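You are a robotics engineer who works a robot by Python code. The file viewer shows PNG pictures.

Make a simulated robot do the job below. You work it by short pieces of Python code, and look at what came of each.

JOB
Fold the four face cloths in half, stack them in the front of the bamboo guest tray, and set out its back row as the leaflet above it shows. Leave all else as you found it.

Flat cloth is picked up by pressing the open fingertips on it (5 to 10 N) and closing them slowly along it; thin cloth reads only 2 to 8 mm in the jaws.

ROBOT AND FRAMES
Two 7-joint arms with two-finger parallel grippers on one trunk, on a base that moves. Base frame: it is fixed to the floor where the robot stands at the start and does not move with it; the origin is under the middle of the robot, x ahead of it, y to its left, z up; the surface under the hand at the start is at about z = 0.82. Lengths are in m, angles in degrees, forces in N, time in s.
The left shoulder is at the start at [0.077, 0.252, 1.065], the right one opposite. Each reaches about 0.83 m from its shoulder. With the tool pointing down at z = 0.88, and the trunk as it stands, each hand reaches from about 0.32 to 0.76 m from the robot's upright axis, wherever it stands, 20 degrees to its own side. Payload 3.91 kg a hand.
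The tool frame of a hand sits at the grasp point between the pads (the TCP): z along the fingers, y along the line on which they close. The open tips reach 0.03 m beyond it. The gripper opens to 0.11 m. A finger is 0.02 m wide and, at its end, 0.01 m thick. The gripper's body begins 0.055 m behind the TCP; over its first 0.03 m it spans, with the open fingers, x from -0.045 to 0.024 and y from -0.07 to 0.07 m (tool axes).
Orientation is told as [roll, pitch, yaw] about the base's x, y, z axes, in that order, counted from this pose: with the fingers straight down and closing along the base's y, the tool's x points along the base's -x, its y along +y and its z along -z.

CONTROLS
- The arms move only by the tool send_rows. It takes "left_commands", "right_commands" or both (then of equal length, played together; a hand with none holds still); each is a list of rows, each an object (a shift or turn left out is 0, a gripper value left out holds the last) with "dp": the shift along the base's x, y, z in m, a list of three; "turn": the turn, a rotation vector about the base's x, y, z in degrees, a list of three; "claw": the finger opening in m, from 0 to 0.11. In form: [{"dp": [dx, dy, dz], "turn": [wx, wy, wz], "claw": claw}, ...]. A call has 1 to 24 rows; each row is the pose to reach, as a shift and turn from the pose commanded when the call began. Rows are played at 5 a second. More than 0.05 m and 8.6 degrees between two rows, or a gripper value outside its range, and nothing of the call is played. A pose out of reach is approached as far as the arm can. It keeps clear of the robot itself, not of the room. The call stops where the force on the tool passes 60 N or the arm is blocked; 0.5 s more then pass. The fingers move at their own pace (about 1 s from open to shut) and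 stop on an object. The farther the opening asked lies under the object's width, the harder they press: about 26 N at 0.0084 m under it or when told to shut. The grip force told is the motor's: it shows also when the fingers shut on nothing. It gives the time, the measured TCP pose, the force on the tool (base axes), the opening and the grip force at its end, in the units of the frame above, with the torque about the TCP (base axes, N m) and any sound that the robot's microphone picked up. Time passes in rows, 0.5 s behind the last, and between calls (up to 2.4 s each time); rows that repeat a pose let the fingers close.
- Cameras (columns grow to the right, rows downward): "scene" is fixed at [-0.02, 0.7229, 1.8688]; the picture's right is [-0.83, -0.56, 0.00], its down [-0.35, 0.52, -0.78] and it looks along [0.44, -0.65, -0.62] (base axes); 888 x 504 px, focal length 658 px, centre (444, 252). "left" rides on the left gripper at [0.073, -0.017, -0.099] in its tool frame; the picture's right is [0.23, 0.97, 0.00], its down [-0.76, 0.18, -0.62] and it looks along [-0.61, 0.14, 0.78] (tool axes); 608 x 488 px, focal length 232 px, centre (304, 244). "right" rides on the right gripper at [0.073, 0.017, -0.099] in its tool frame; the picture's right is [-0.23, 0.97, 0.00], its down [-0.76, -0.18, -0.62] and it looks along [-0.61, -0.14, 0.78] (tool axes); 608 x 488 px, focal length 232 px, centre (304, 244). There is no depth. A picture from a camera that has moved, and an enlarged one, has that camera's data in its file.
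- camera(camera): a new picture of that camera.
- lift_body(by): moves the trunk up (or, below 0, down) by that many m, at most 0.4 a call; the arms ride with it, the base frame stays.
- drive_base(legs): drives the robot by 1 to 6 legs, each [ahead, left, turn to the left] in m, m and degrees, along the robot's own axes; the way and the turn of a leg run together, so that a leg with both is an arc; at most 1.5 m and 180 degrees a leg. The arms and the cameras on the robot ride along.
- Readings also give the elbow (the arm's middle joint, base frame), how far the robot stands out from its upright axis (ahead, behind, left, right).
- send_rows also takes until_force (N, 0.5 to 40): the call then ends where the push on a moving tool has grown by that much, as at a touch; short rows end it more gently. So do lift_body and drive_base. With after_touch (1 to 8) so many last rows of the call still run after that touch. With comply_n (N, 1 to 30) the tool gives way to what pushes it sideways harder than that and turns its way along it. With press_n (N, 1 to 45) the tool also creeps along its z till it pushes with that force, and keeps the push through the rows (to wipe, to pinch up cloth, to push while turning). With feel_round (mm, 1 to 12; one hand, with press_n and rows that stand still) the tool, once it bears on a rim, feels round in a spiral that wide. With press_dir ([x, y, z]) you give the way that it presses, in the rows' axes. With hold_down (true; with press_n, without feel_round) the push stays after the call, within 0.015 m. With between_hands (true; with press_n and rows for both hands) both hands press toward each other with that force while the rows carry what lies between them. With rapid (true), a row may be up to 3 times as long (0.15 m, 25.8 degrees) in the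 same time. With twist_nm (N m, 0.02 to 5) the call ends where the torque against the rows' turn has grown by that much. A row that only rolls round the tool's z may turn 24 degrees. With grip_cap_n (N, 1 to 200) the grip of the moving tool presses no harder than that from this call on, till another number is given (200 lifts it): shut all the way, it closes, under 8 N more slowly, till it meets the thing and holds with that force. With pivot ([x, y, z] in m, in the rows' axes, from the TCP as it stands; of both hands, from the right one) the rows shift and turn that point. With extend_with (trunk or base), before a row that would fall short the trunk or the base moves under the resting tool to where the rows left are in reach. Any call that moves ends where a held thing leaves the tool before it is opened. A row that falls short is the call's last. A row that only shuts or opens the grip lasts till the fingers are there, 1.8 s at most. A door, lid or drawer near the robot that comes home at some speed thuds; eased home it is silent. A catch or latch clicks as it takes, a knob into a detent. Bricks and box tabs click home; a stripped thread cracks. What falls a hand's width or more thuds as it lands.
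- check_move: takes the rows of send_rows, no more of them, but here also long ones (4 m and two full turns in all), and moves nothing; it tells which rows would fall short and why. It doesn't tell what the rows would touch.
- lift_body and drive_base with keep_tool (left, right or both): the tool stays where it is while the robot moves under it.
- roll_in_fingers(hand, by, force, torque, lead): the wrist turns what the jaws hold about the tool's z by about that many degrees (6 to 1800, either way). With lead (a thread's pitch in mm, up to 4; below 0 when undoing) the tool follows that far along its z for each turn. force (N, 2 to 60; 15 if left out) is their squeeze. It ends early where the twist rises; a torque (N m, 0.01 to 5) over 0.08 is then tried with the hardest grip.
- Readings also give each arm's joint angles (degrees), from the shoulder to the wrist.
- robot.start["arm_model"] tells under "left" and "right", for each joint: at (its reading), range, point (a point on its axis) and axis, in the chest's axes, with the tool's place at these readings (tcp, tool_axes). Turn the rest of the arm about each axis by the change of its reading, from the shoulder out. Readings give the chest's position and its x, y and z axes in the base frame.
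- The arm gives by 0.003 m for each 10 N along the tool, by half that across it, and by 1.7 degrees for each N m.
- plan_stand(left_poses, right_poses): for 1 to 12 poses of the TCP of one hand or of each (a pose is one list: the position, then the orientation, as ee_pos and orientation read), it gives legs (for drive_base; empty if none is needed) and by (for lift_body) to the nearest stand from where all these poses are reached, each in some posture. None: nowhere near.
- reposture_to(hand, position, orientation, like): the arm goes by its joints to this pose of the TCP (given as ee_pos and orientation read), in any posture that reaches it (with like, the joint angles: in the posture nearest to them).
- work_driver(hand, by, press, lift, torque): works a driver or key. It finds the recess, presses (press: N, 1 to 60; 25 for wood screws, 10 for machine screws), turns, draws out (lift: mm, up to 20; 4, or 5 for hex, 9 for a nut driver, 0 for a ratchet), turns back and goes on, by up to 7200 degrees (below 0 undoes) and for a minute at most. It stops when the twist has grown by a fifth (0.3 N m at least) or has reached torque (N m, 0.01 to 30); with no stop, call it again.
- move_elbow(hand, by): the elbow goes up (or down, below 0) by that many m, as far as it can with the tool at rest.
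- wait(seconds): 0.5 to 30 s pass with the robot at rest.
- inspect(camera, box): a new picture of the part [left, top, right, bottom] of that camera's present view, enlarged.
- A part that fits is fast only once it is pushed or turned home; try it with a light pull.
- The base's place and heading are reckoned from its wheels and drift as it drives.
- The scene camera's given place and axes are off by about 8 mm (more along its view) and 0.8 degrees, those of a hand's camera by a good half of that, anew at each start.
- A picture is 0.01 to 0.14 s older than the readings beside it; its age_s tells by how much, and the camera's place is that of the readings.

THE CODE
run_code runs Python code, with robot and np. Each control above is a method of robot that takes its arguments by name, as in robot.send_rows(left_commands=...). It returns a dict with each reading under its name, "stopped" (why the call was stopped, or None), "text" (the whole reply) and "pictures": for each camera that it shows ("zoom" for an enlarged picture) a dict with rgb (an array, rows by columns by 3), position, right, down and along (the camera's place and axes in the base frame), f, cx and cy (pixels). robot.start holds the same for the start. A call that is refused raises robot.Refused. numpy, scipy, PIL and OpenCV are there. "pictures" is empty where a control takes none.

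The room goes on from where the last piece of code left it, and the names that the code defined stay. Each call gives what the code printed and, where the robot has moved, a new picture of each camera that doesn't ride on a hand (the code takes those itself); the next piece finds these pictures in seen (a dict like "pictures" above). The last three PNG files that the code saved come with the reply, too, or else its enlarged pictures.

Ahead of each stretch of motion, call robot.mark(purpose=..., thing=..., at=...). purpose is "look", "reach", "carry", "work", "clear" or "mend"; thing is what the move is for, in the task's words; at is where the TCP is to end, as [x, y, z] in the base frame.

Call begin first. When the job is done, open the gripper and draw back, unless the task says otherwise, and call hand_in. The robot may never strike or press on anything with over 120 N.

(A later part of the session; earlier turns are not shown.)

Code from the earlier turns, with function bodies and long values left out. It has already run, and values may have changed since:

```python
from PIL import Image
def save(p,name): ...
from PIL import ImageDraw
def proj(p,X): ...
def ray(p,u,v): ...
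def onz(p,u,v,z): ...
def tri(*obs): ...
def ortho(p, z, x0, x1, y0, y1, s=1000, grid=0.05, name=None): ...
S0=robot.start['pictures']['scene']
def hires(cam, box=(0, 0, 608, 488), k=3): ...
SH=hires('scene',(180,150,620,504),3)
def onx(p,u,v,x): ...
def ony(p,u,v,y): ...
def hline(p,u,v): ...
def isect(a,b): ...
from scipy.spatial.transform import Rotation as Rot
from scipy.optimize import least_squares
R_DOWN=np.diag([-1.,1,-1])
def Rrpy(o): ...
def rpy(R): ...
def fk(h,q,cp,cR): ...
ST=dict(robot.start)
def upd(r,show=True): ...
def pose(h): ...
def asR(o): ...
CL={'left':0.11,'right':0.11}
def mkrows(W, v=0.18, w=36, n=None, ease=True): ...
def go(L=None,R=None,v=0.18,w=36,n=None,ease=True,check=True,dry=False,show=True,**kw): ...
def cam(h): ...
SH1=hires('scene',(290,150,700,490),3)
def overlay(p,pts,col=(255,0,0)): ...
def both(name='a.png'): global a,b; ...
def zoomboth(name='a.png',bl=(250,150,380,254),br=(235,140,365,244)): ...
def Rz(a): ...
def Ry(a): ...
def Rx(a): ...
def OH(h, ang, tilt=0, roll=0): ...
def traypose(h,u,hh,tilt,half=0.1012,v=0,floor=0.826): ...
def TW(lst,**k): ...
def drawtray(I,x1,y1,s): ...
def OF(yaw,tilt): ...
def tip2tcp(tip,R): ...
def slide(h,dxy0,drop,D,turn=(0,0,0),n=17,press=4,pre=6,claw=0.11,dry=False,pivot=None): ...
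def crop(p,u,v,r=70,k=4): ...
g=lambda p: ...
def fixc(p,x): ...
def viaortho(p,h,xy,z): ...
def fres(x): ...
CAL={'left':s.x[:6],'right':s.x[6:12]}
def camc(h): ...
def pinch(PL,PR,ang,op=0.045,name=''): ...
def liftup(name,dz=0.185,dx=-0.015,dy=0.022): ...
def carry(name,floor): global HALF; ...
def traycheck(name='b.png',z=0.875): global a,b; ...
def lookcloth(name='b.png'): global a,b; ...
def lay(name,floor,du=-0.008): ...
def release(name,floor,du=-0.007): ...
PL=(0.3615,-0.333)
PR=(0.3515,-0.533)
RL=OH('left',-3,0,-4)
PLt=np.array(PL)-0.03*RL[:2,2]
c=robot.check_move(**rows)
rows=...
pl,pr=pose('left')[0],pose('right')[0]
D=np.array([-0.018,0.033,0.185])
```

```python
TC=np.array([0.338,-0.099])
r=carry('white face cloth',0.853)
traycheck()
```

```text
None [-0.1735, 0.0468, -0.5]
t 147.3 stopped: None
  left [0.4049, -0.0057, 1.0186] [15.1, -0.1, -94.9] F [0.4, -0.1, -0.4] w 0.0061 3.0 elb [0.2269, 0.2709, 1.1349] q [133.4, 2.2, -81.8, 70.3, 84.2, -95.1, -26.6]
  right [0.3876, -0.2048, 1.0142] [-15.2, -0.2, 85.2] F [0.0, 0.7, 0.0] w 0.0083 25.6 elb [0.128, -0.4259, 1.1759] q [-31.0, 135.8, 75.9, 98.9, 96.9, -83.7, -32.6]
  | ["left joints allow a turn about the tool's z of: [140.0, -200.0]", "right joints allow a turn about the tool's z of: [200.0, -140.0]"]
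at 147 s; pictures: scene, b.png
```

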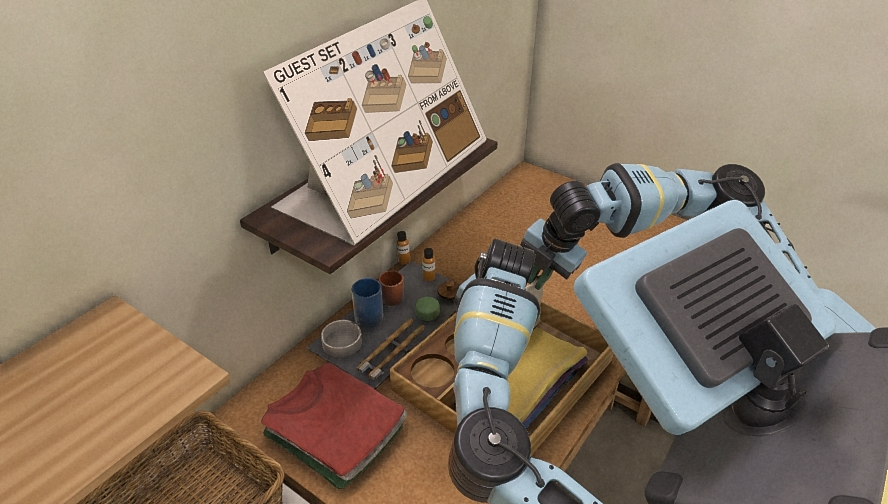

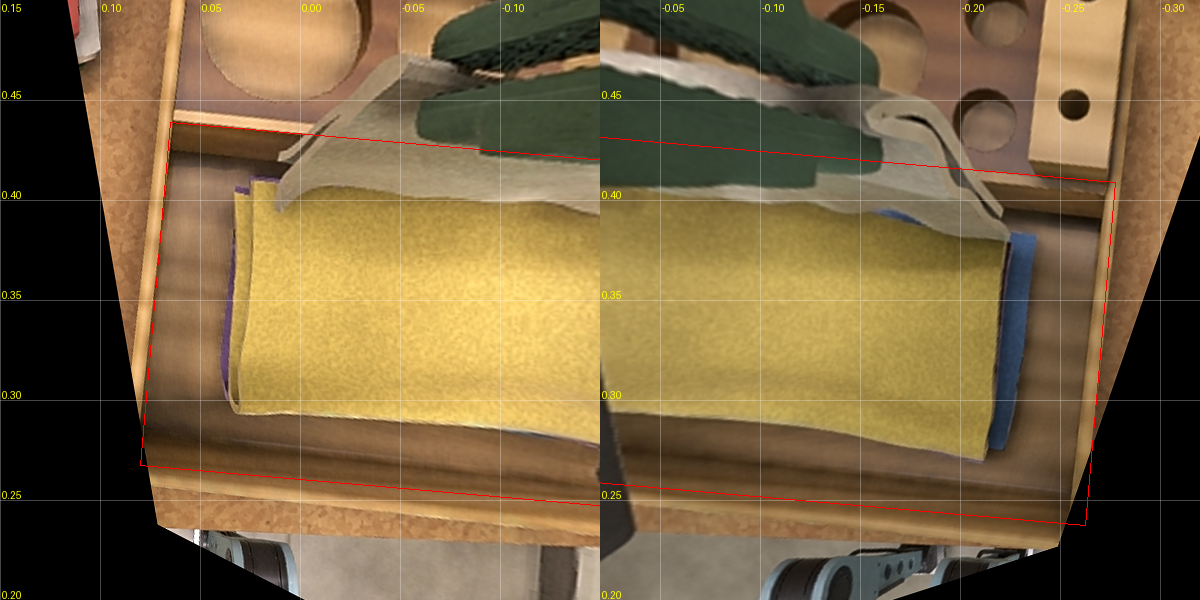

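```python
TC=np.array([0.337,-0.094])
r=lay('white face cloth',0.855)
zoomboth('a.png',(230,130,430,290),(170,120,370,280))
```

```text
t 150.6 stopped: None
  left [0.2959, 0.0101, 0.8992] [21.7, 0.0, -94.9] F [0.9, -0.3, -0.1] w 0.0061 3.3 elb [0.2331, 0.3249, 1.0819] q [125.1, 11.4, -91.2, 107.7, 71.0, -89.3, 2.3]
  right [0.2779, -0.1897, 0.8957] [-21.7, -0.1, 84.6] F [0.3, 0.8, 0.2] w 0.0083 25.9 elb [0.102, -0.4669, 1.1339] q [-36.8, 126.3, 67.5, 132.4, 73.6, -75.2, -4.4]
  | ["left joints allow a turn about the tool's z of: [180.0, -180.0]", "right joints allow a turn about the tool's z of: [180.0, -170.0]"]
at 151 s; pictures: scene, a.png
```

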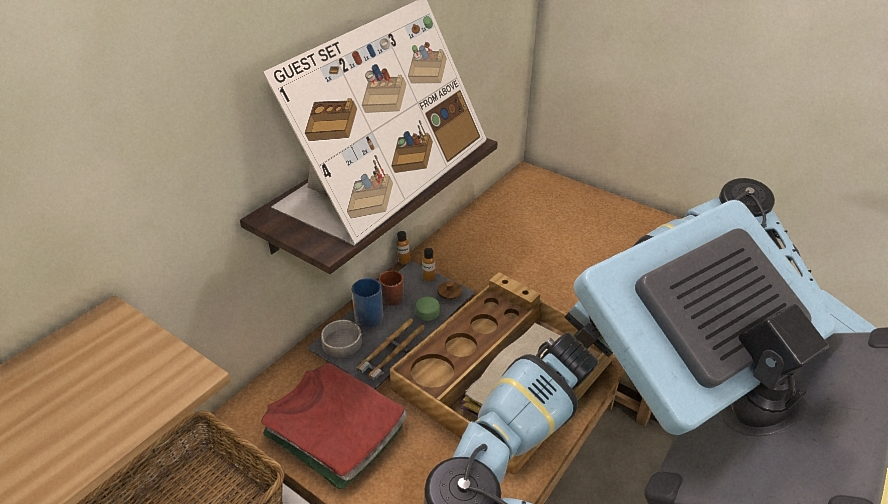

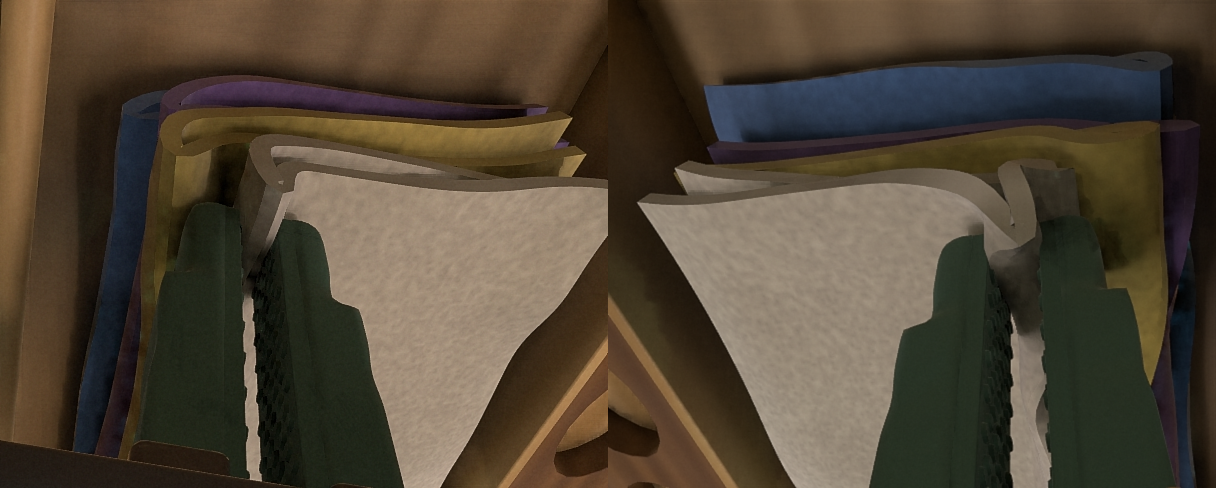

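```python
r=release('white face cloth',0.858,du=-0.009)
traycheck('b.png',0.862);zoomboth('a.png',(255,95,425,232),(185,85,355,222))
```

```text
t 154.2 stopped: None
  left [0.3155, 0.0085, 1.0081] [0.1, -0.1, -95.3] F [-0.2, -0.2, -0.1] w 0.0488 0.1 elb [0.228, 0.2979, 1.133] q [132.6, 6.7, -80.9, 83.2, 99.3, -101.3, -16.5]
  right [0.2981, -0.191, 1.0036] [-0.4, 0.1, 85.2] F [0.1, -0.1, 0.2] w 0.0488 0.1 elb [0.114, -0.4391, 1.1798] q [-29.0, 132.9, 75.3, 108.8, 110.3, -90.4, -26.5]
  | ["left joints allow a turn about the tool's z of: [150.0, -190.0]", "right joints allow a turn about the tool's z of: [210.0, -150.0]"]
at 154 s; pictures: scene, b.png, a.png
```

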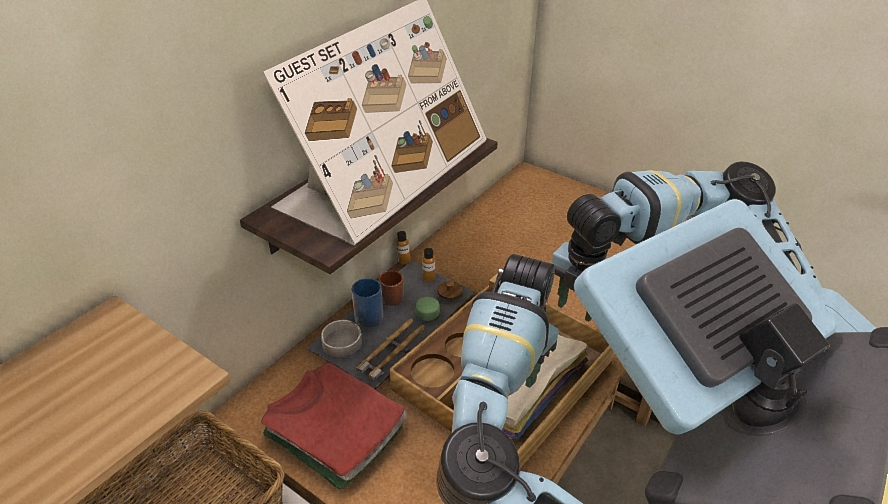

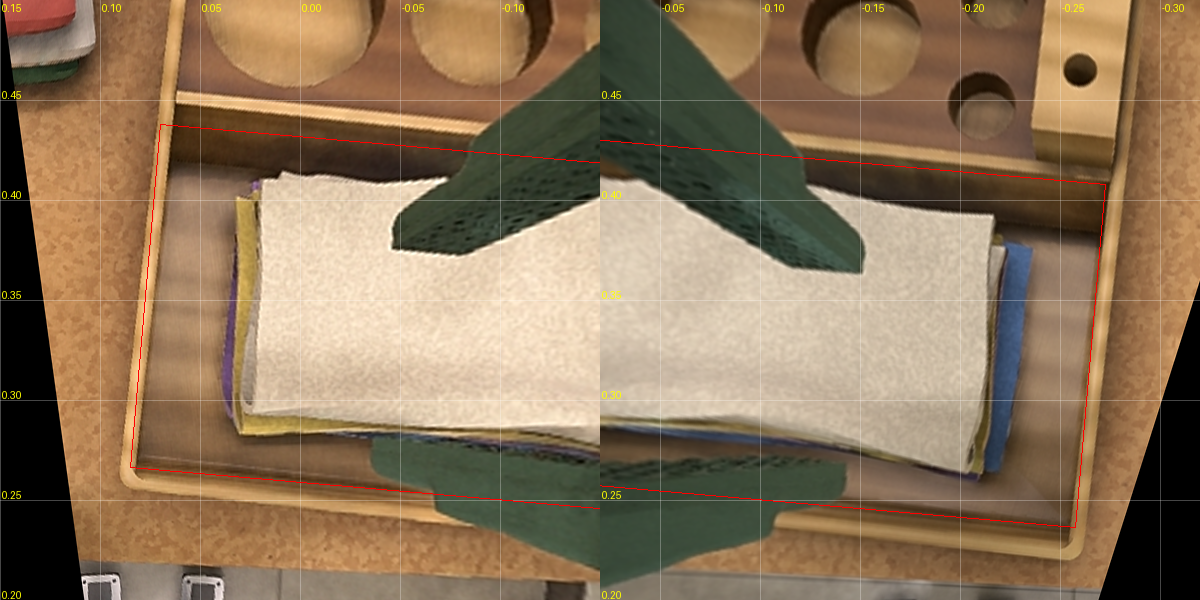

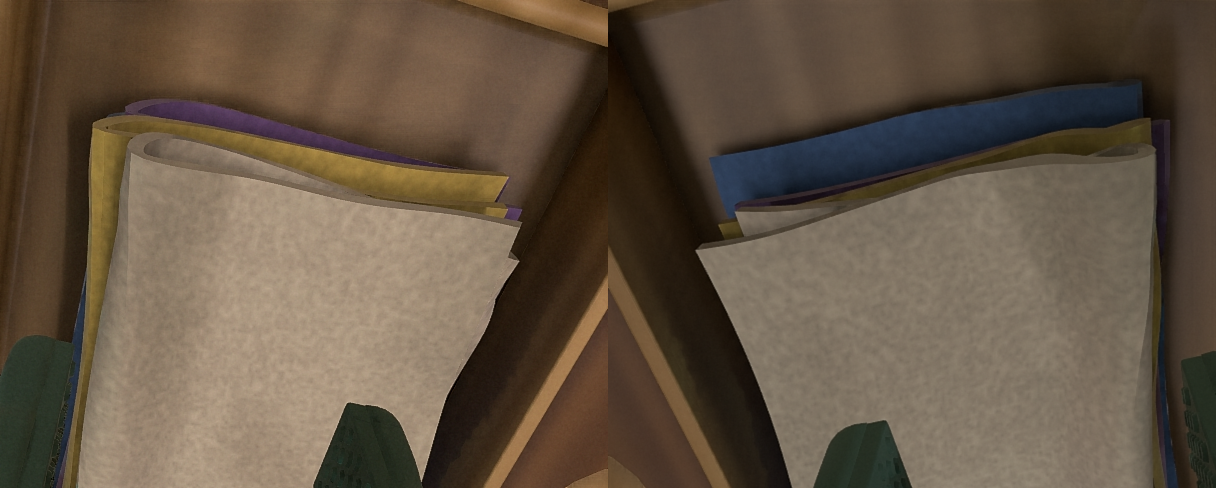

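```python
L2=fixc(hires('left',(380,110,608,380),4),CAL['left']);R2=fixc(hires('right',(0,90,230,360),4),CAL['right'])
S2=hires('scene',(295,220,475,395),6)
save(L2,'a.png');save(R2,'b.png');save(S2,'c.png')
```

```text
at 154 s; pictures: a.png, b.png, c.png
```

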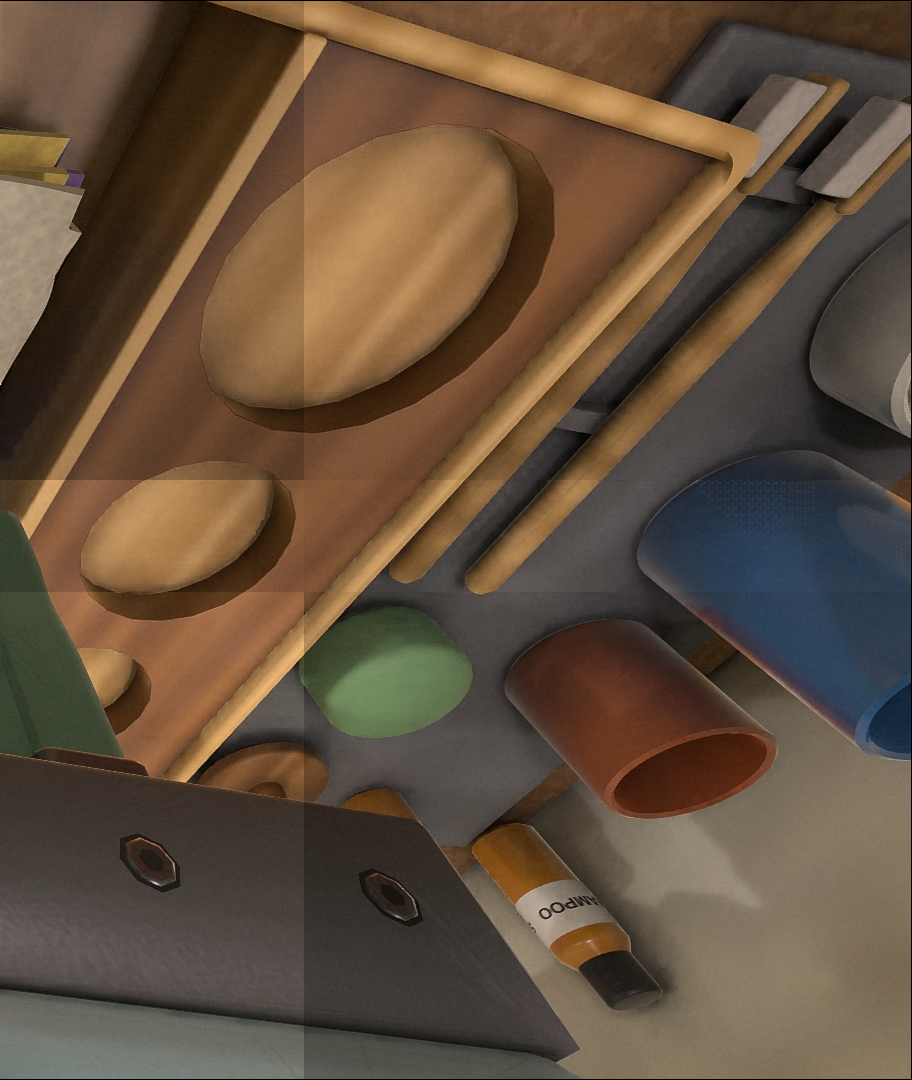

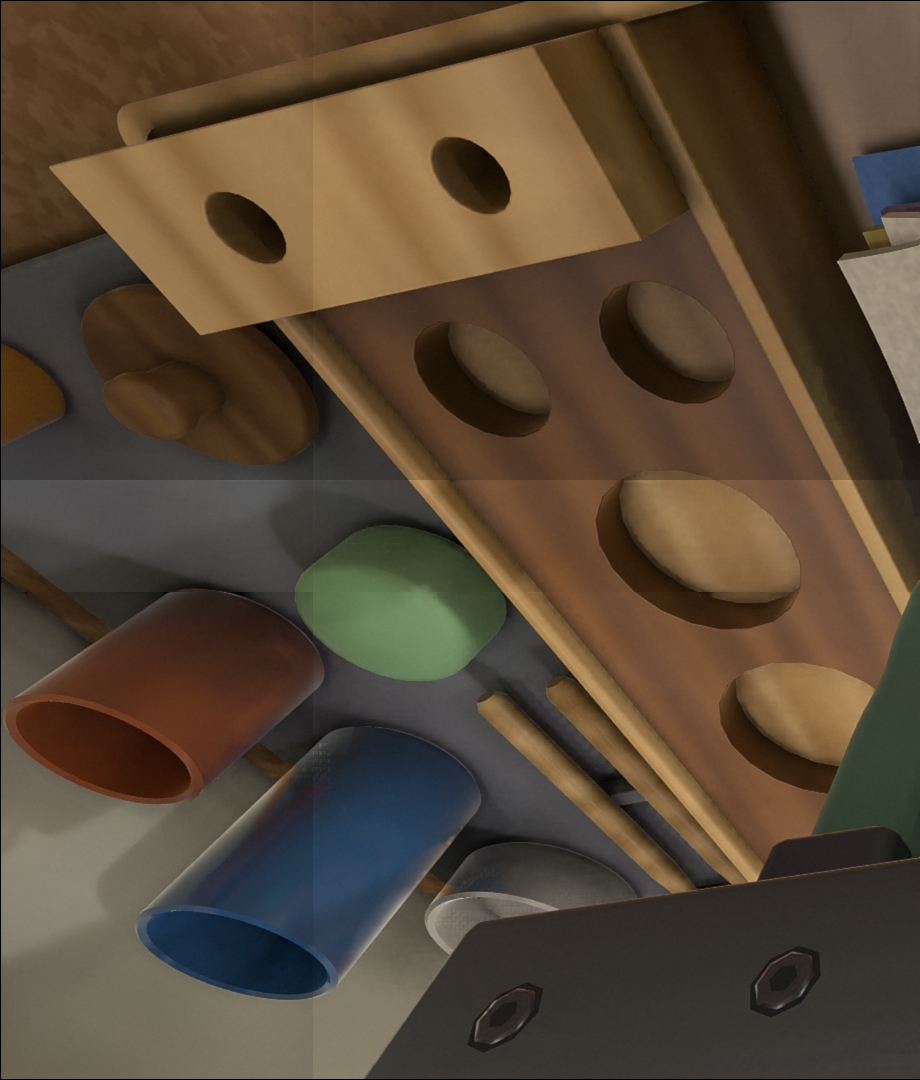

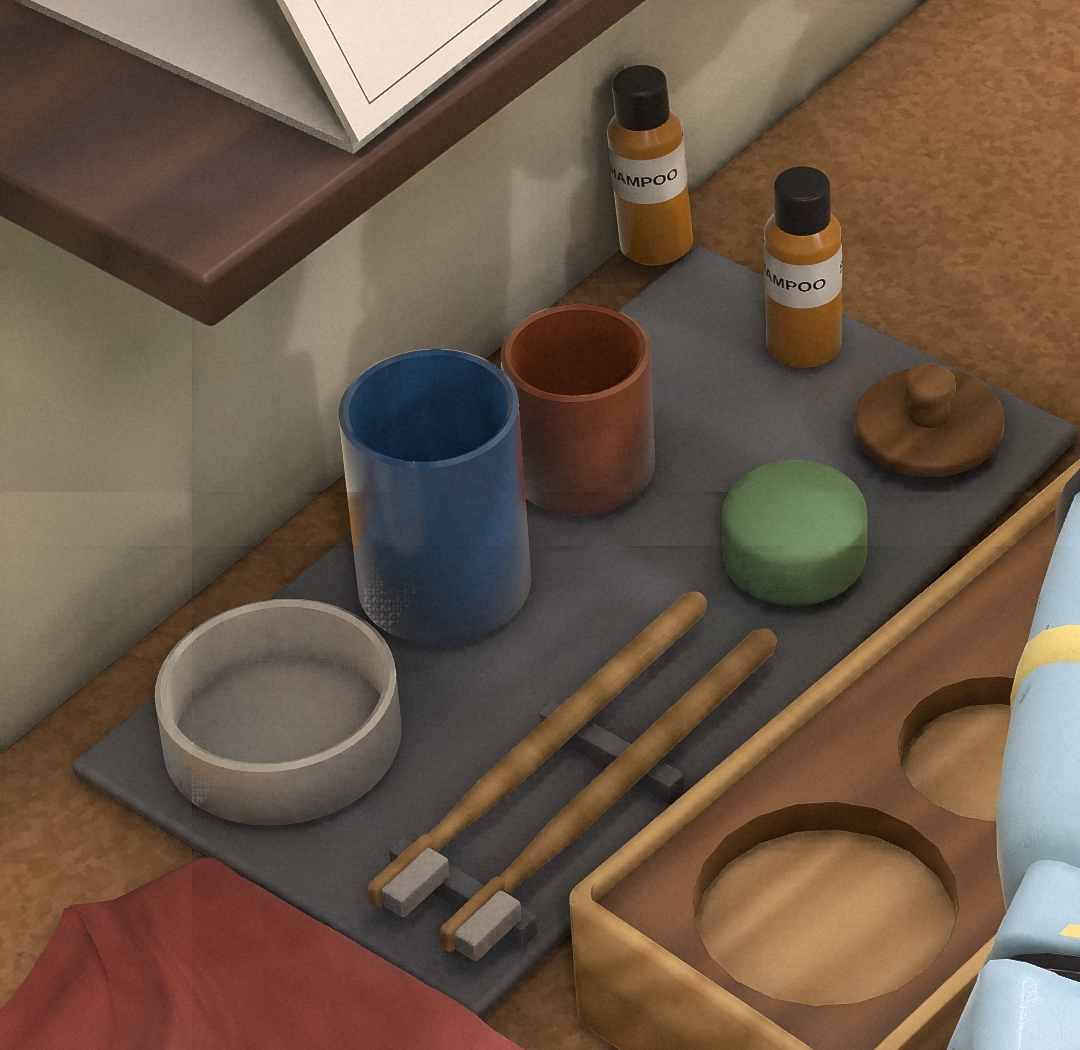

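```python
OBS=[('L','h1',1,[(440,124),(492,128),(535,152),(553,190),(552,235),(530,290),(490,345),(435,392),(375,420),(310,432),(255,425),(215,395),(200,345),(207,295),(240,235),(290,185),(340,152),(390,132)]),
('L','h2',1,[(225,461),(275,472),(295,510),(282,555),(245,592),(195,613),(145,620),(100,607),(80,570),(92,525),(130,488),(180,467)]),
('L','jar',1,[(606,795),(625,765),(670,740),(720,731),(760,734),(777,752),(760,782),(715,806),(665,818),(622,815)]),
('L','jar',0,[(505,685),(520,655),(560,630),(600,620),(640,624)]),('L','tum',0,[(638,555),(655,515),(700,475),(750,455),(800,450)]),
('R','h3',1,[(596,520),(607,488),(640,472),(690,473),(745,495),(785,535),(801,578),(790,612),(750,628),(700,626),(650,603),(612,565)]),
('R','h2',1,[(720,705),(735,675),(780,662),(830,669),(735,750),(780,780),(825,793)]),
('R','h4',1,[(414,355),(425,328),(455,320),(495,332),(535,365),(551,405),(540,430),(505,437),(460,422),(425,390)]),
('R','h5',1,[(599,318),(610,290),(640,281),(685,295),(720,330),(735,368),(722,396),(690,404),(645,388),(610,352)]),
('R','b1',1,[(205,208),(220,192),(255,200),(282,230),(286,250),(270,264),(235,255),(210,228)]),
('R','b2',1,[(431,158),(448,138),(480,143),(507,175),(511,195),(494,213),(460,205),(436,178)]),
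('R','jar',1,[(5,718),(25,697),(70,697),(130,715),(185,752),(203,785),(185,802),(135,802),(70,782),(20,748)]),
('R','tum',1,[(136,925),(160,906),(210,906),(270,925),(320,958),(338,985),(310,998),(250,995),(190,977),(148,950)]),
('R','jar',0,[(180,592),(230,591),(285,615),(318,648),(323,675)]),('R','tum',0,[(335,733),(380,727),(430,742),(470,772),(481,800)]),
('R','dish',1,[(425,920),(435,902),(465,892),(500,895),(435,942)]),('R','dish',0,[(480,848),(520,842),(570,850),(610,870)]),
('S','dish',1,[(155,700),(175,648),(225,612),(285,599),(345,612),(388,648),(397,680),(380,725),(330,760),(265,772),(200,757),(165,730)]),
('S','dish',0,[(175,785),(215,815),(270,825),(330,812),(380,775)]),
('S','tum',1,[(339,415),(355,378),(395,354),(440,349),(490,360),(518,398),(505,435),(465,460),(415,466),(365,452)]),
('S','tum',0,[(365,612),(400,637),(445,643),(495,628),(525,598)]),
('S','jar',1,[(502,358),(520,322),(560,306),(600,306),(638,322),(651,350),(635,385),(585,402),(535,395)]),('S','jar',0,[(535,505),(580,515),(625,503),(650,480)]),
('S','h1',1,[(694,905),(705,860),(745,822),(800,803),(860,803),(915,825),(950,865),(958,905),(942,950),(900,988),(840,1005),(780,1000),(725,970)]),
('S','h2',1,[(897,750),(905,715),(935,690),(975,677),(915,800),(965,819)]),
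('S1','h3',1,[(541,521),(582,492),(623,521),(582,551)]),('S1','h4',1,[(583,458),(604,443),(626,458),(604,474)]),('S1','b1',1,[(636,395),(645,389),(655,395),(645,402)])]
G={'h1':[.49,.012,.042,.872],'h2':[.48,-.07,.033,.872],'h3':[.475,-.15,.029,.872],'h4':[.495,-.215,.016,.872],'h5':[.44,-.21,.016,.872],'b1':[.50,-.26,.0075,.895],'b2':[.445,-.255,.0075,.895],
'jar':[.72,-.14,.027,.885],'tum':[.72,-.06,.03,.92],'dish':[.72,.03,.04,.855]}
names=list(G)
def unpack(x):
    O={n:x[4*i:4*i+4].copy() for i,n in enumerate(names)};k=4*len(names)
    for n in('h2','h3','h4','h5'): O[n][3]=O['h1'][3]
    O['b2'][3]=O['b1'][3]
    C={'L':dict(L2,position=L2['position']+x[k+6:k+9]/2),'R':dict(R2,position=R2['position']-x[k+6:k+9]/2),'S':fixc(S2,x[k:k+6]),'S1':fixc(SH1,x[k:k+6])}
    return O,C,x[k+9]
x0=np.r_[np.concatenate([G[n] for n in names]),np.zeros(9),0.826]
def res(x):
    O,C,zm=unpack(x);out=[];k=4*len(names)
    for c,n,top,P in OBS:
        o=O[n]
        for u,v in P: out.append((np.linalg.norm(onz(C[c],u,v,o[3] if top else zm)[:2]-o[:2])-o[2]+(0 if top else 0.0008))/0.0007)
    return np.r_[out,x[k:k+3]/0.6,x[k+3:k+6]/0.01,x[k+6:k+9]/0.003,(x[k+9]-0.826)/0.003,(x[:k]-x0[:k])/0.05]
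s=least_squares(res,x0,x_scale=np.r_[np.full(40,.01),1,1,1,np.full(7,.01)],loss='soft_l1');O,C,zm=unpack(s.x)
for n in names: print(n,O[n])
print(s.x[40:],np.std(s.fun));SCAL=s.x[40:46]
for k,ob in {'brush1 end':[('L',402,578),('R',551,681),('S',770,637)],'brush2 end':[('L',475,590),('R',484,698),('S',700,599)],'brush1 head tip':[('L',830,80),('S',447,935)],
 'bot2 cap':[('L',638,1000),('S',639,82)],'knob':[('R',135,408),('S',930,377)],'soap mid':[('L',387,672),('R',401,603),('S',794,532)]}.items():
    print(k,tri(*[(C[c],u,v) for c,u,v in ob]))
S=C['S']
print('bot1 base',onz(S,804,341,zm),'bot2 base',onz(S,656,240,zm-0.003),'lid',onz(S,929,422,zm+0.01),'wall',onz(S,0,750,0.82),onz(S,345,478,.82),onz(S,700,183,.82),onz(S,920,0,.82))
print('mat',onz(S,75,768,zm),onz(S,700,245,zm),onz(S,1078,428,zm),onz(S,480,1010,zm))
```

```text
h1 [0.4898 0.0094 0.0428 0.8749]
h2 [ 0.4811 -0.0773  0.033   0.8749]
h3 [ 0.4725 -0.1546  0.0292  0.8749]
h4 [ 0.4922 -0.219   0.0165  0.8749]
h5 [ 0.4388 -0.2128  0.0163  0.8749]
b1 [ 0.4865 -0.2666  0.0073  0.9033]
b2 [ 0.4331 -0.2606  0.0073  0.9033]
jar [ 0.7126 -0.1502  0.0278  0.8865]
tum [ 0.7161 -0.0708  0.0317  0.9167]
dish [0.7153 0.0222 0.0417 0.8563]
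[-0.2598  0.3383  0.0317 -0.0086 -0.0061  0.0241  0.0062  0.0008 -0.0108  0.8281] 0.9062019182575904
brush1 end (array([ 0.5944, -0.1053,  0.8414]), [0.0007479546261304562, 0.0004892962248193664, 0.000984893393074178])
brush2 end (array([ 0.6255, -0.1064,  0.8422]), [0.00016609901167622188, 0.0003042425062968556, 0.00044986518805362126])
brush1 head tip (array([0.6018, 0.0692, 0.8421]), [0.0004235392572807993, 0.00042353925728094173])
bot2 cap (array([ 0.7731, -0.2721,  0.9103]), [0.0001365782078298041, 0.00013657820782971608])
knob (array([ 0.6131, -0.2397,  0.8574]), [4.816648138915249e-05, 4.816648138901321e-05])
soap mid (array([ 0.6176, -0.1531,  0.8426]), [0.0012719544756993662, 0.0004352264867773136, 0.0010808733518772613])
bot1 base [ 0.6844 -0.2575  0.8281] bot2 base [ 0.7729 -0.2783  0.8251] lid [ 0.611  -0.2361  0.8381] wall [0.8009 0.0771 0.82  ] [ 0.7905 -0.1008  0.82  ] [ 0.7837 -0.3238  0.82  ] [ 0.779  -0.4844  0.82  ]
mat [0.7667 0.0736 0.8281] [ 0.7538 -0.2829  0.8281] [ 0.5672 -0.2747  0.8281] [0.5813 0.079  0.8281]
at 154 s; pictures: none, as the robot has not moved
```

```python
Sc=fixc(SH,SCAL);S0c=fixc(S0,SCAL)
bl=onx(Sc,180,208,0.804);print('shelf back-left top',bl,'front-left top',onz(Sc,447,352,bl[2]),'front right top',onz(S0c,497,141,bl[2]))
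fl=onz(Sc,447,352,bl[2]);print('front-left bottom',onx(Sc,452,372,fl[0]),'bracket bottom',onx(Sc,273,313,0.802),onx(Sc,298,297,0.79))
def P6(p,R): return [float(x) for x in np.r_[p,rpy(R)]]
poses={'dish pick':P6([0.706,0.03,0.86],OF(-45,30)),'dish set':P6([0.48,0.02,0.90],OF(-45,30)),'tum pick':P6([0.706,-0.067,0.914],OF(-20,45)),'tum set':P6([0.47,-0.073,0.99],OF(-20,45)),
'jar pick':P6([0.705,-0.148,0.88],OF(-15,35)),'jar set':P6([0.467,-0.16,0.93],OF(45,35)),'bot2':P6([0.76,-0.272,0.91],OF(-3,45)),'bot set':P6([0.43,-0.21,0.98],OF(-5,45)),
'brush pick':P6([0.63,-0.015,0.86],Rx(-25)@Rz(90)@R_DOWN),'brush set':P6([0.42,-0.255,0.96],OF(-20,65))}
base=np.array(ST['robot x, y, heading'])
for k in (list(poses)[:8],list(poses)[8:],list(poses)): print(robot.plan_stand(left_poses=[poses[i] for i in k])['text'],base)
r1=robot.inspect(camera='scene',box=[425,85,485,145]); save(r1['pictures']['zoom'],'a.png')
r1=robot.inspect(camera='scene',box=[385,118,445,178]); save(r1['pictures']['zoom'],'b.png')
```

```text
shelf back-left top [0.804  0.1369 1.1866] front-left top [0.5903 0.1482 1.1866] front right top [ 0.5729 -0.3493  1.1866]
front-left bottom [0.5903 0.1466 1.1716] bracket bottom [0.802  0.0893 1.0774] [0.79   0.0774 1.0877]
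legs: [[0.15, -0.075, 0.0], [0.0, 0.0, -30.0]]
by: -0.1 [-0.1735  0.0464 -0.5   ]
legs: [[0.15, -0.075, 0.0], [0.0, 0.0, -15.0]]
by: -0.1 [-0.1735  0.0464 -0.5   ]
legs: [[0.15, -0.075, 0.0], [0.0, 0.0, -30.0]]
by: -0.1 [-0.1735  0.0464 -0.5   ]
at 154 s; pictures: scene, a.png, b.png
```

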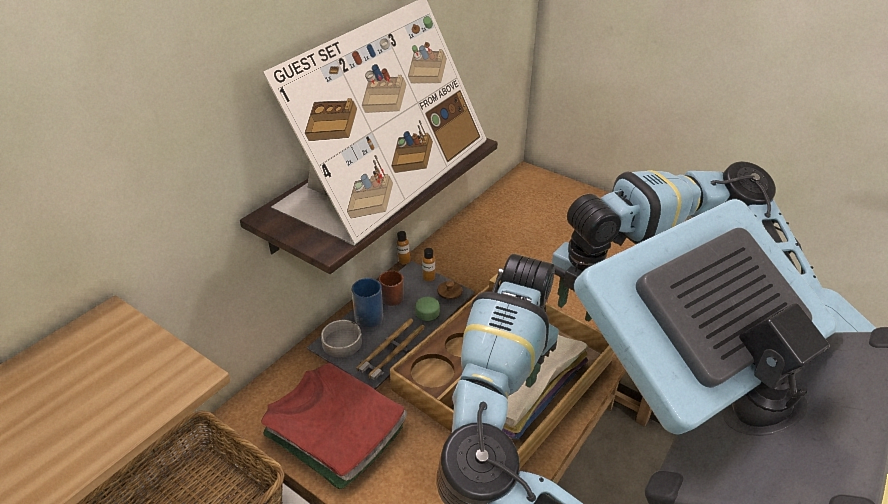

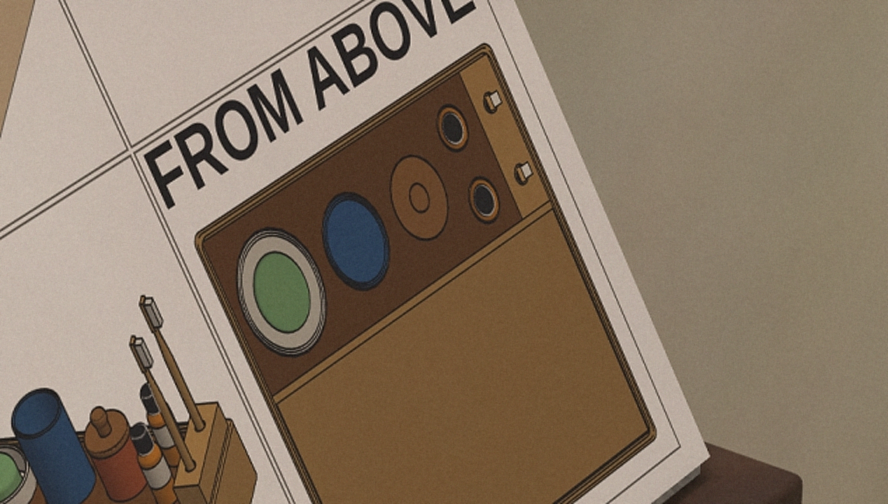

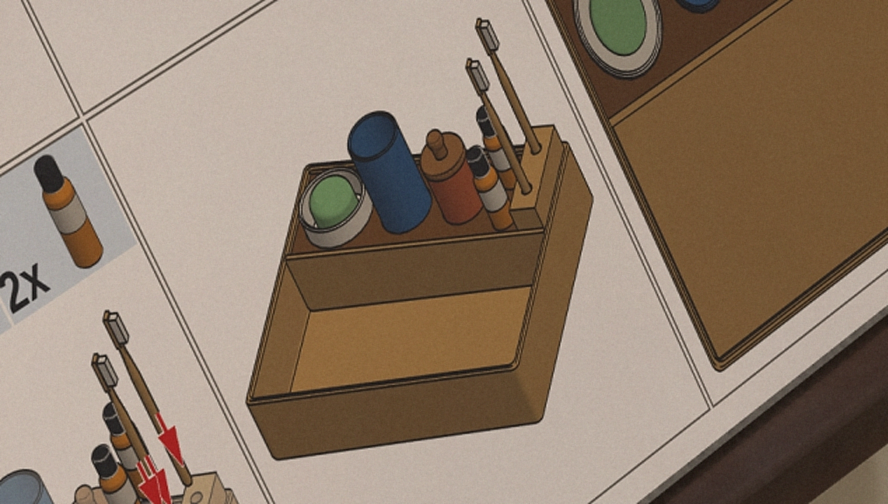

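```python
def seqcheck(h,plist,shift=(0,0,0),extra=None):
    p0,R0_=pose(h);rows=[]
    for q in plist:
        p=np.array(q[:3])-shift;R=Rrpy(q[3:])
        rows.append({'dp':[float(x) for x in p-p0],'turn':[float(x) for x in Rot.from_matrix(R@R0_.T).as_rotvec(degrees=True)]})
    kw={h+'_commands':rows}
    if extra: kw.update({k:[v]*len(rows) for k,v in extra.items()})
    return robot.check_move(**kw)['text']
hov=P6([0.62,0.09,0.96],OF(-45,30))
ex={'right_commands':{'dp':[-0.03,-0.08,0.0]}}
for bx,by in[(0,-0.2),(0,-0.24),(-0.03,-0.22)]:
    sh=np.array([bx-base[0],by-base[1],0]);print('base',bx,by)
    for grp in(['dish pick','dish set'],['tum pick','tum set'],['jar pick','jar set'],['bot2','bot set'],['brush pick'],['brush set']):
        print('  ',grp,seqcheck('left',[hov]+[poses[k] for k in grp],sh,ex)[:260])
```

```text
base 0 -0.2
   ['dish pick', 'dish set'] every row is in reach
   ['tum pick', 'tum set'] every row is in reach
   ['jar pick', 'jar set'] every row is in reach
   ['bot2', 'bot set'] every row is in reach
   ['brush pick'] left hand would fall short: row 2 (row 2: joint 7 at its end (1 is at the shoulder); short by 0.04 m and 61.0 degrees; another posture of the arm reaches the last pose; with extend_with the robot looks for a place from which the rows are in reach)
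   ['brush set'] every row is in reach
base 0 -0.24
   ['dish pick', 'dish set'] every row is in reach
   ['tum pick', 'tum set'] every row is in reach
   ['jar pick', 'jar set'] every row is in reach
   ['bot2', 'bot set'] every row is in reach
   ['brush pick'] left hand would fall short: row 2 (row 2: joint 7 at its end (1 is at the shoulder); short by 0.044 m and 67.0 degrees; another posture of the arm reaches the last pose; with extend_with the robot looks for a place from which the rows are in reach)
   ['brush set'] every row is in reach
base -0.03 -0.22
   ['dish pick', 'dish set'] every row is in reach
   ['tum pick', 'tum set'] every row is in reach
   ['jar pick', 'jar set'] every row is in reach
   ['bot2', 'bot set'] left hand would fall short: row 2 (row 2: the arm would meet the robot's body; short by 0.014 m and 2.0 degrees; another posture of the arm reaches the last pose; with extend_with the robot looks for a place from which the rows are in reach)
   ['brush pick'] left hand would fall short: row 2 (row 2: joint 7 at its end (1 is at the shoulder); short by 0.045 m and 69.0 degrees; another posture of the arm reaches the last pose; with extend_with the robot looks for a place from which the rows are in reach)
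   ['brush set'] every row is in reach
at 154 s; pictures: scene
```

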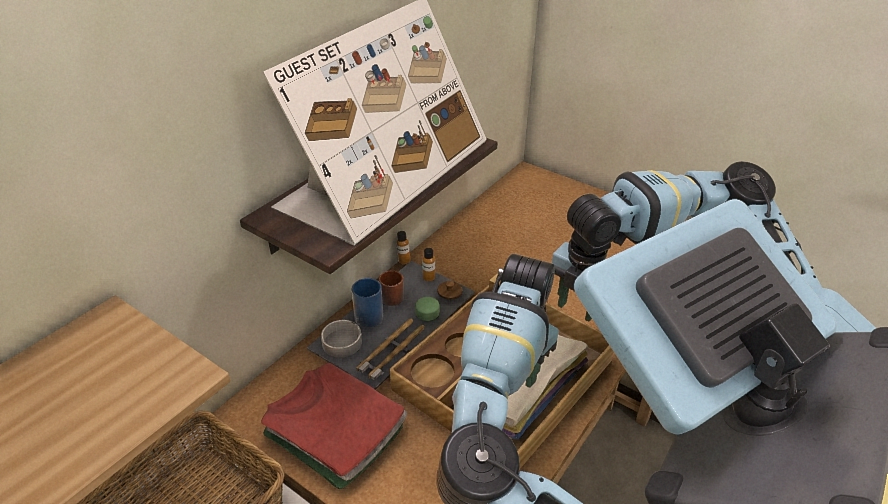

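```python
robot.mark(purpose='reach',thing='soap dish',at=[0.706,0.03,0.86])
pr=pose('right')[0]
r=go(L=[([0.33,0.24,0.97],OF(-45,30),0.105)],R=[(pr+[-0.015,-0.08,0],None,0.05)],v=0.18)
print(r['stands out'])
assert r['stands out'][3]<0.6
r=upd(robot.drive_base(legs=[[0.172,-0.245,0]]));print(r['robot x, y, heading'],r['stands out'])
def hc(box=(0,0,608,324),k=3,h='left'): return fixc(hires(h,box,k),CAL[h])
def circ(o,z=None,n=72):
    t=np.linspace(0,2*np.pi,n+1);return np.c_[o[0]+o[2]*np.cos(t),o[1]+o[2]*np.sin(t),np.full(n+1,o[3] if z is None else z)]
def show(p,curves,name='a.png',flip=False):
    I=Image.fromarray(np.asarray(p['rgb']).astype(np.uint8));D=ImageDraw.Draw(I)
    for c in curves:
        if ((c-p['position'])@p['along']).min()>0.02:
            uv=proj(p,c)
            for u,v in uv: D.point((u-.5,v-.5),fill=(0,255,255));D.point((u+.5,v-.5),fill=(0,255,255))
    I.save(name)
A=hc();show(A,[circ(O[n]) for n in O]+[circ(O[n],zm) for n in('dish','tum','jar')])
```

```text
t 157.1 stopped: None
  left [0.3302, 0.2405, 0.9705] [-0.4, -30.0, -44.9] F [1.3, 0.3, 0.3] w 0.1058 0.0 elb [0.099, 0.5601, 1.0651] q [119.5, 59.1, -73.9, 120.5, 87.3, -73.9, 17.8]
  right [0.2835, -0.271, 1.0039] [-0.1, 0.3, 85.2] F [0.0, -0.4, 0.4] w 0.0488 0.0 elb [0.065, -0.485, 1.158] q [-27.2, 120.8, 74.5, 111.0, 108.1, -95.1, -35.3]
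  | ["left joints allow a turn about the tool's z of: [190.0, -150.0]", "right joints allow a turn about the tool's z of: [210.0, -140.0]"]
[0.57, 0.31, 0.59, 0.6]
Traceback (most recent call last):
  File "code61", line 6, in <module>
    assert r['stands out'][3]<0.6
           ^^^^^^^^^^^^^^^^^^^^^^
AssertionError
at 157 s; pictures: scene
```

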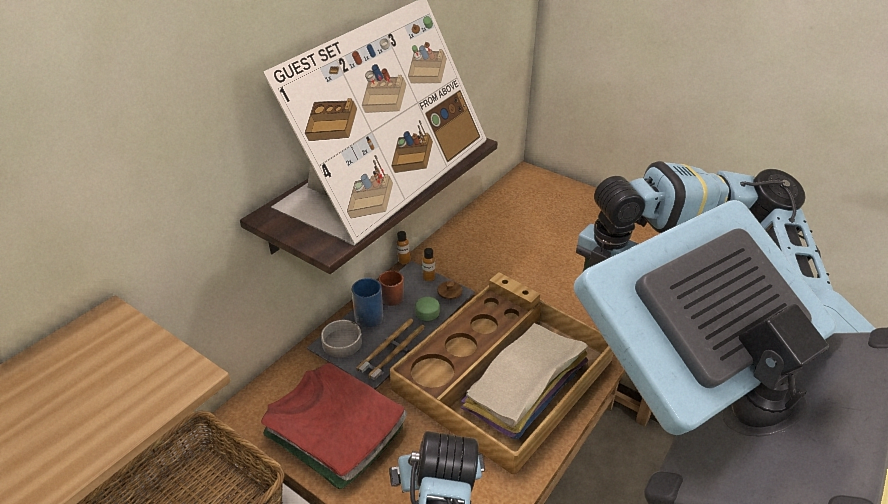

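```python
r1=robot.inspect(camera='scene',box=[440,300,630,470]); save(r1['pictures']['zoom'],'b.png')
r=upd(robot.drive_base(legs=[[0.176,-0.236,0]]));print(r['robot x, y, heading'],r['stands out'])
def hc(box=(0,0,608,324),k=3,h='left'): return fixc(hires(h,box,k),CAL[h])
def circ(o,z=None,n=72):
    t=np.linspace(0,2*np.pi,n+1);return np.c_[o[0]+o[2]*np.cos(t),o[1]+o[2]*np.sin(t),np.full(n+1,o[3] if z is None else z)]
def show(p,curves,name='a.png'):
    I=Image.fromarray(np.asarray(p['rgb']).astype(np.uint8));D=ImageDraw.Draw(I)
    for c in curves:
        if ((c-p['position'])@p['along']).min()>0.02:
            uv=proj(p,c)
            for u,v in uv: D.rectangle((u-1,v-1,u,v),fill=(0,255,255))
    I.save(name)
A=hc();show(A,[circ(O[n]) for n in O]+[circ(O[n],zm) for n in('dish','tum','jar')])
```

```text
t 159.8 stopped: None
  left [0.4986, 0.0111, 0.9699] [-0.4, -30.0, -45.2] F [1.2, 0.0, -0.1] w 0.1058 0.0 elb [0.269, 0.3319, 1.0639] q [119.4, 59.0, -73.9, 120.5, 87.2, -73.8, 17.8]
  right [0.4496, -0.4998, 1.0037] [-0.1, 0.3, 85.0] F [-0.1, 0.0, 0.8] w 0.0488 0.1 elb [0.2299, -0.7129, 1.158] q [-27.3, 120.9, 74.4, 110.9, 108.0, -95.1, -35.4]
[-0.0098, -0.1838, -0.5] [0.57, 0.31, 0.6, 0.6]
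at 160 s; pictures: scene, b.png, a.png
```

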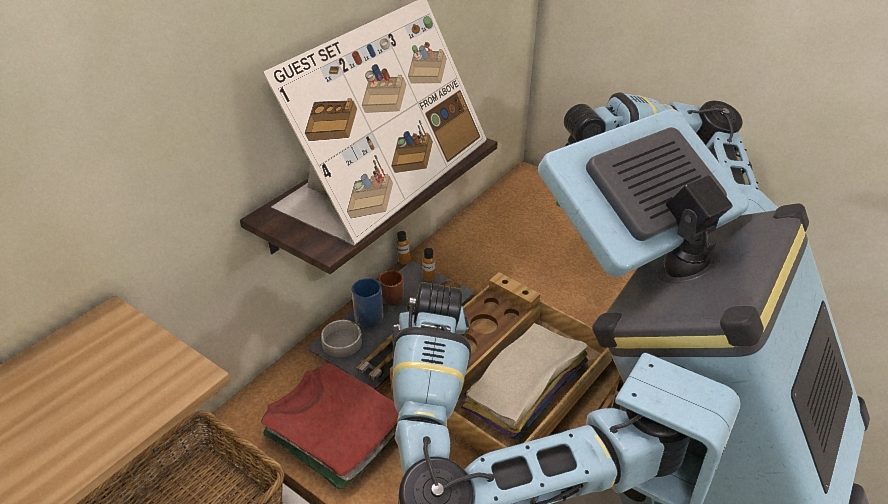

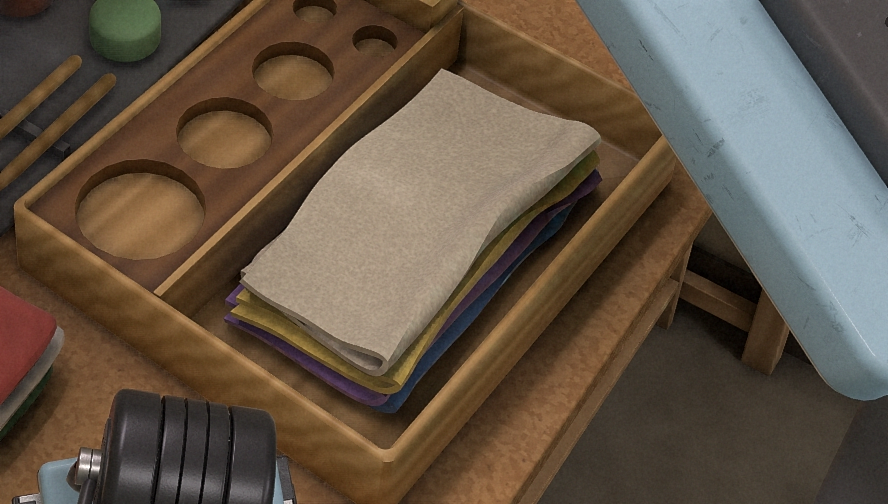

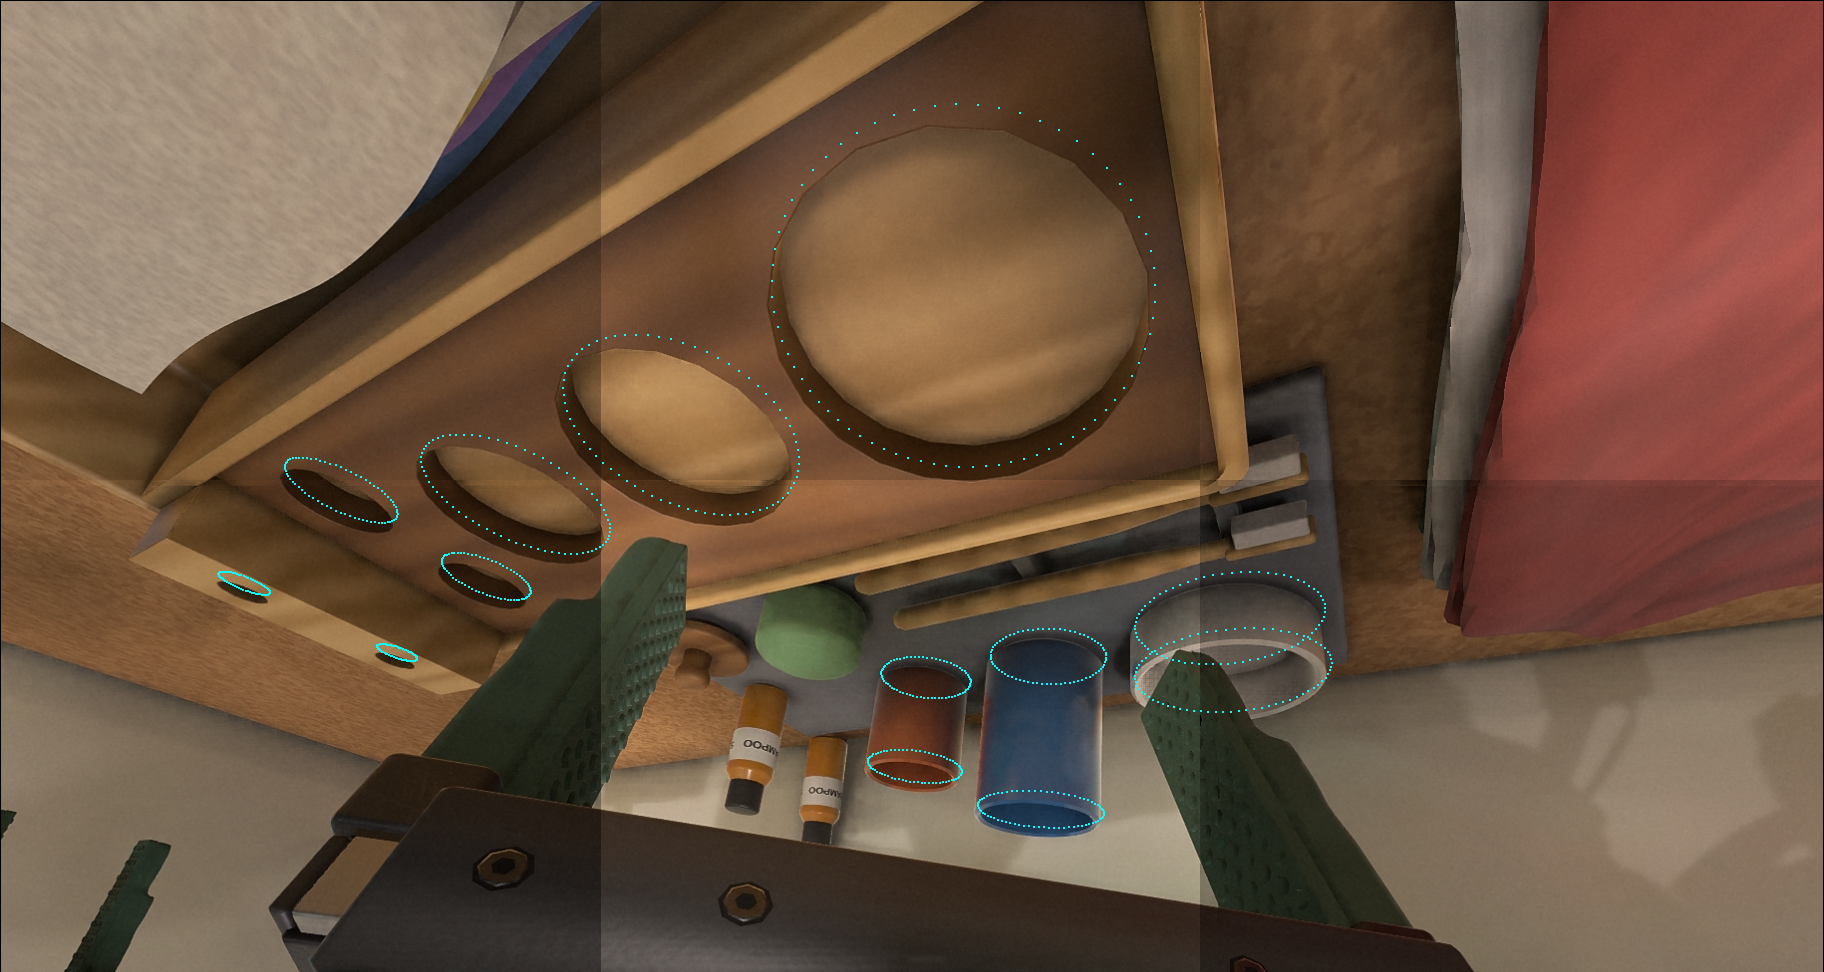

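```python
from scipy.ndimage import map_coordinates,gaussian_filter
def edgepts(p,curve,w=6,minc=6):
    im=gaussian_filter(np.asarray(p['rgb']).astype(float),(1,1,0));uv=proj(p,curve)
    t=np.gradient(uv,axis=0);n=np.c_[-t[:,1],t[:,0]];n/=np.linalg.norm(n,axis=1)[:,None]+1e-9
    ss=np.arange(-w,w+.01,.5);out=[]
    for q,nn in zip(uv,n):
        X=q+ss[:,None]*nn
        if X.min()<2 or X[:,0].max()>im.shape[1]-3 or X[:,1].max()>im.shape[0]-3: continue
        pr=np.stack([map_coordinates(im[...,c],[X[:,1]-.5,X[:,0]-.5],order=1) for c in range(3)],1)
        g=np.linalg.norm(pr[3:]-pr[:-3],axis=1);i=g.argmax()
        if g[i]>minc and 0<i<len(g)-1: out.append(q+(ss[i]+.75)*nn)
    return np.array(out).reshape(-1,2)
def moved(O,t):
    c=np.array([0.55,-0.1]);out={}
    for n,o in O.items():
        o=np.array(o,float);o[:2]=c+Rz(t[3])[:2,:2]@(o[:2]-c)+t[:2];o[3]+=t[2];out[n]=o
    return out
def cdist(p,o,P,z=None):
    uv=proj(p,circ(o,z,360));P=np.asarray(P,float);d=np.linalg.norm(P[:,None]-uv[None,:-1],axis=2);i=d.argmin(1)
    t=uv[i+1]-uv[i];t/=np.linalg.norm(t,axis=1)[:,None];e=P-uv[i];return e[:,0]*t[:,1]-e[:,1]*t[:,0]
def rigid(p,O,obs,t0=np.zeros(4),sig=(0.01,0.01,0.005,1.0)):
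    def f(t):
        M=moved(O,t);return np.r_[np.concatenate([cdist(p,M[n],P) for n,P in obs.items() if len(P)])/1.5,t/np.array(sig)]
    s=least_squares(f,t0,x_scale=[.001,.001,.001,.1],loss='soft_l1');return s.x,np.median(abs(s.fun))*1.5
def autorigid(p,O,ns,t0=np.zeros(4),ws=(10,5,3),**k):
    t=t0
    for w in ws:
        M=moved(O,t);t,e=rigid(p,O,{n:edgepts(p,circ(M[n]),w) for n in ns},t,**k)
    return t,e
obs={'h1':[(767,300),(778,240),(805,190),(855,149),(928,125),(1003,130),(1075,163),(1120,207),(1148,272),(1149,345),(1125,402),(1085,446),(1030,472),(970,481),(905,472),(850,446),(805,405),(778,357)],
'h2':[(555,398),(572,363),(610,349),(660,352),(720,378),(775,425),(793,475),(772,513),(725,525),(660,513),(600,475),(567,435)],
'h3':[(417,472),(440,447),(490,451),(560,485),(600,525),(590,560),(540,558),(470,530),(428,495)],
'tum':[(975,815),(1040,798),(1103,820),(1045,836)],'jar':[(865,770),(910,758),(960,780),(920,792)],'dish':[(1131,685),(1180,648),(1250,639),(1310,648),(1329,670),(1290,708)]}
t,e=rigid(A,O,obs);print(t,e)
t,e=autorigid(A,O,['h1','h2','h3','h4','h5','b1','b2','tum','jar','dish'],t,ws=(4,3));print(t,e)
O0=O;O1=moved(O,t);zm1=zm+t[2]
for n in O1: print(n,O1[n])
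print(zm1)
show(A,[circ(O1[n]) for n in O]+[circ(O1[n],zm1) for n in('dish','tum','jar')]+[circ(O1[n],O1[n][3]-0.014) for n in('h1','h2','h3')])
```

```text
[-0.0001 -0.001   0.0042 -0.2068] 0.6538987197751792
[ 0.0005 -0.0018  0.0036 -0.1865] 0.742130989342961
h1 [0.4906 0.0078 0.0428 0.8785]
h2 [ 0.4817 -0.0789  0.033   0.8785]
h3 [ 0.4728 -0.1561  0.0292  0.8785]
h4 [ 0.4923 -0.2206  0.0165  0.8785]
h5 [ 0.439  -0.2143  0.0163  0.8785]
b1 [ 0.4865 -0.2682  0.0073  0.9069]
b2 [ 0.4331 -0.262   0.0073  0.9069]
jar [ 0.7129 -0.1526  0.0278  0.8901]
tum [ 0.7167 -0.0731  0.0317  0.9203]
dish [0.7162 0.0199 0.0417 0.8599]
0.8317230058036881
at 160 s; pictures: a.png
```

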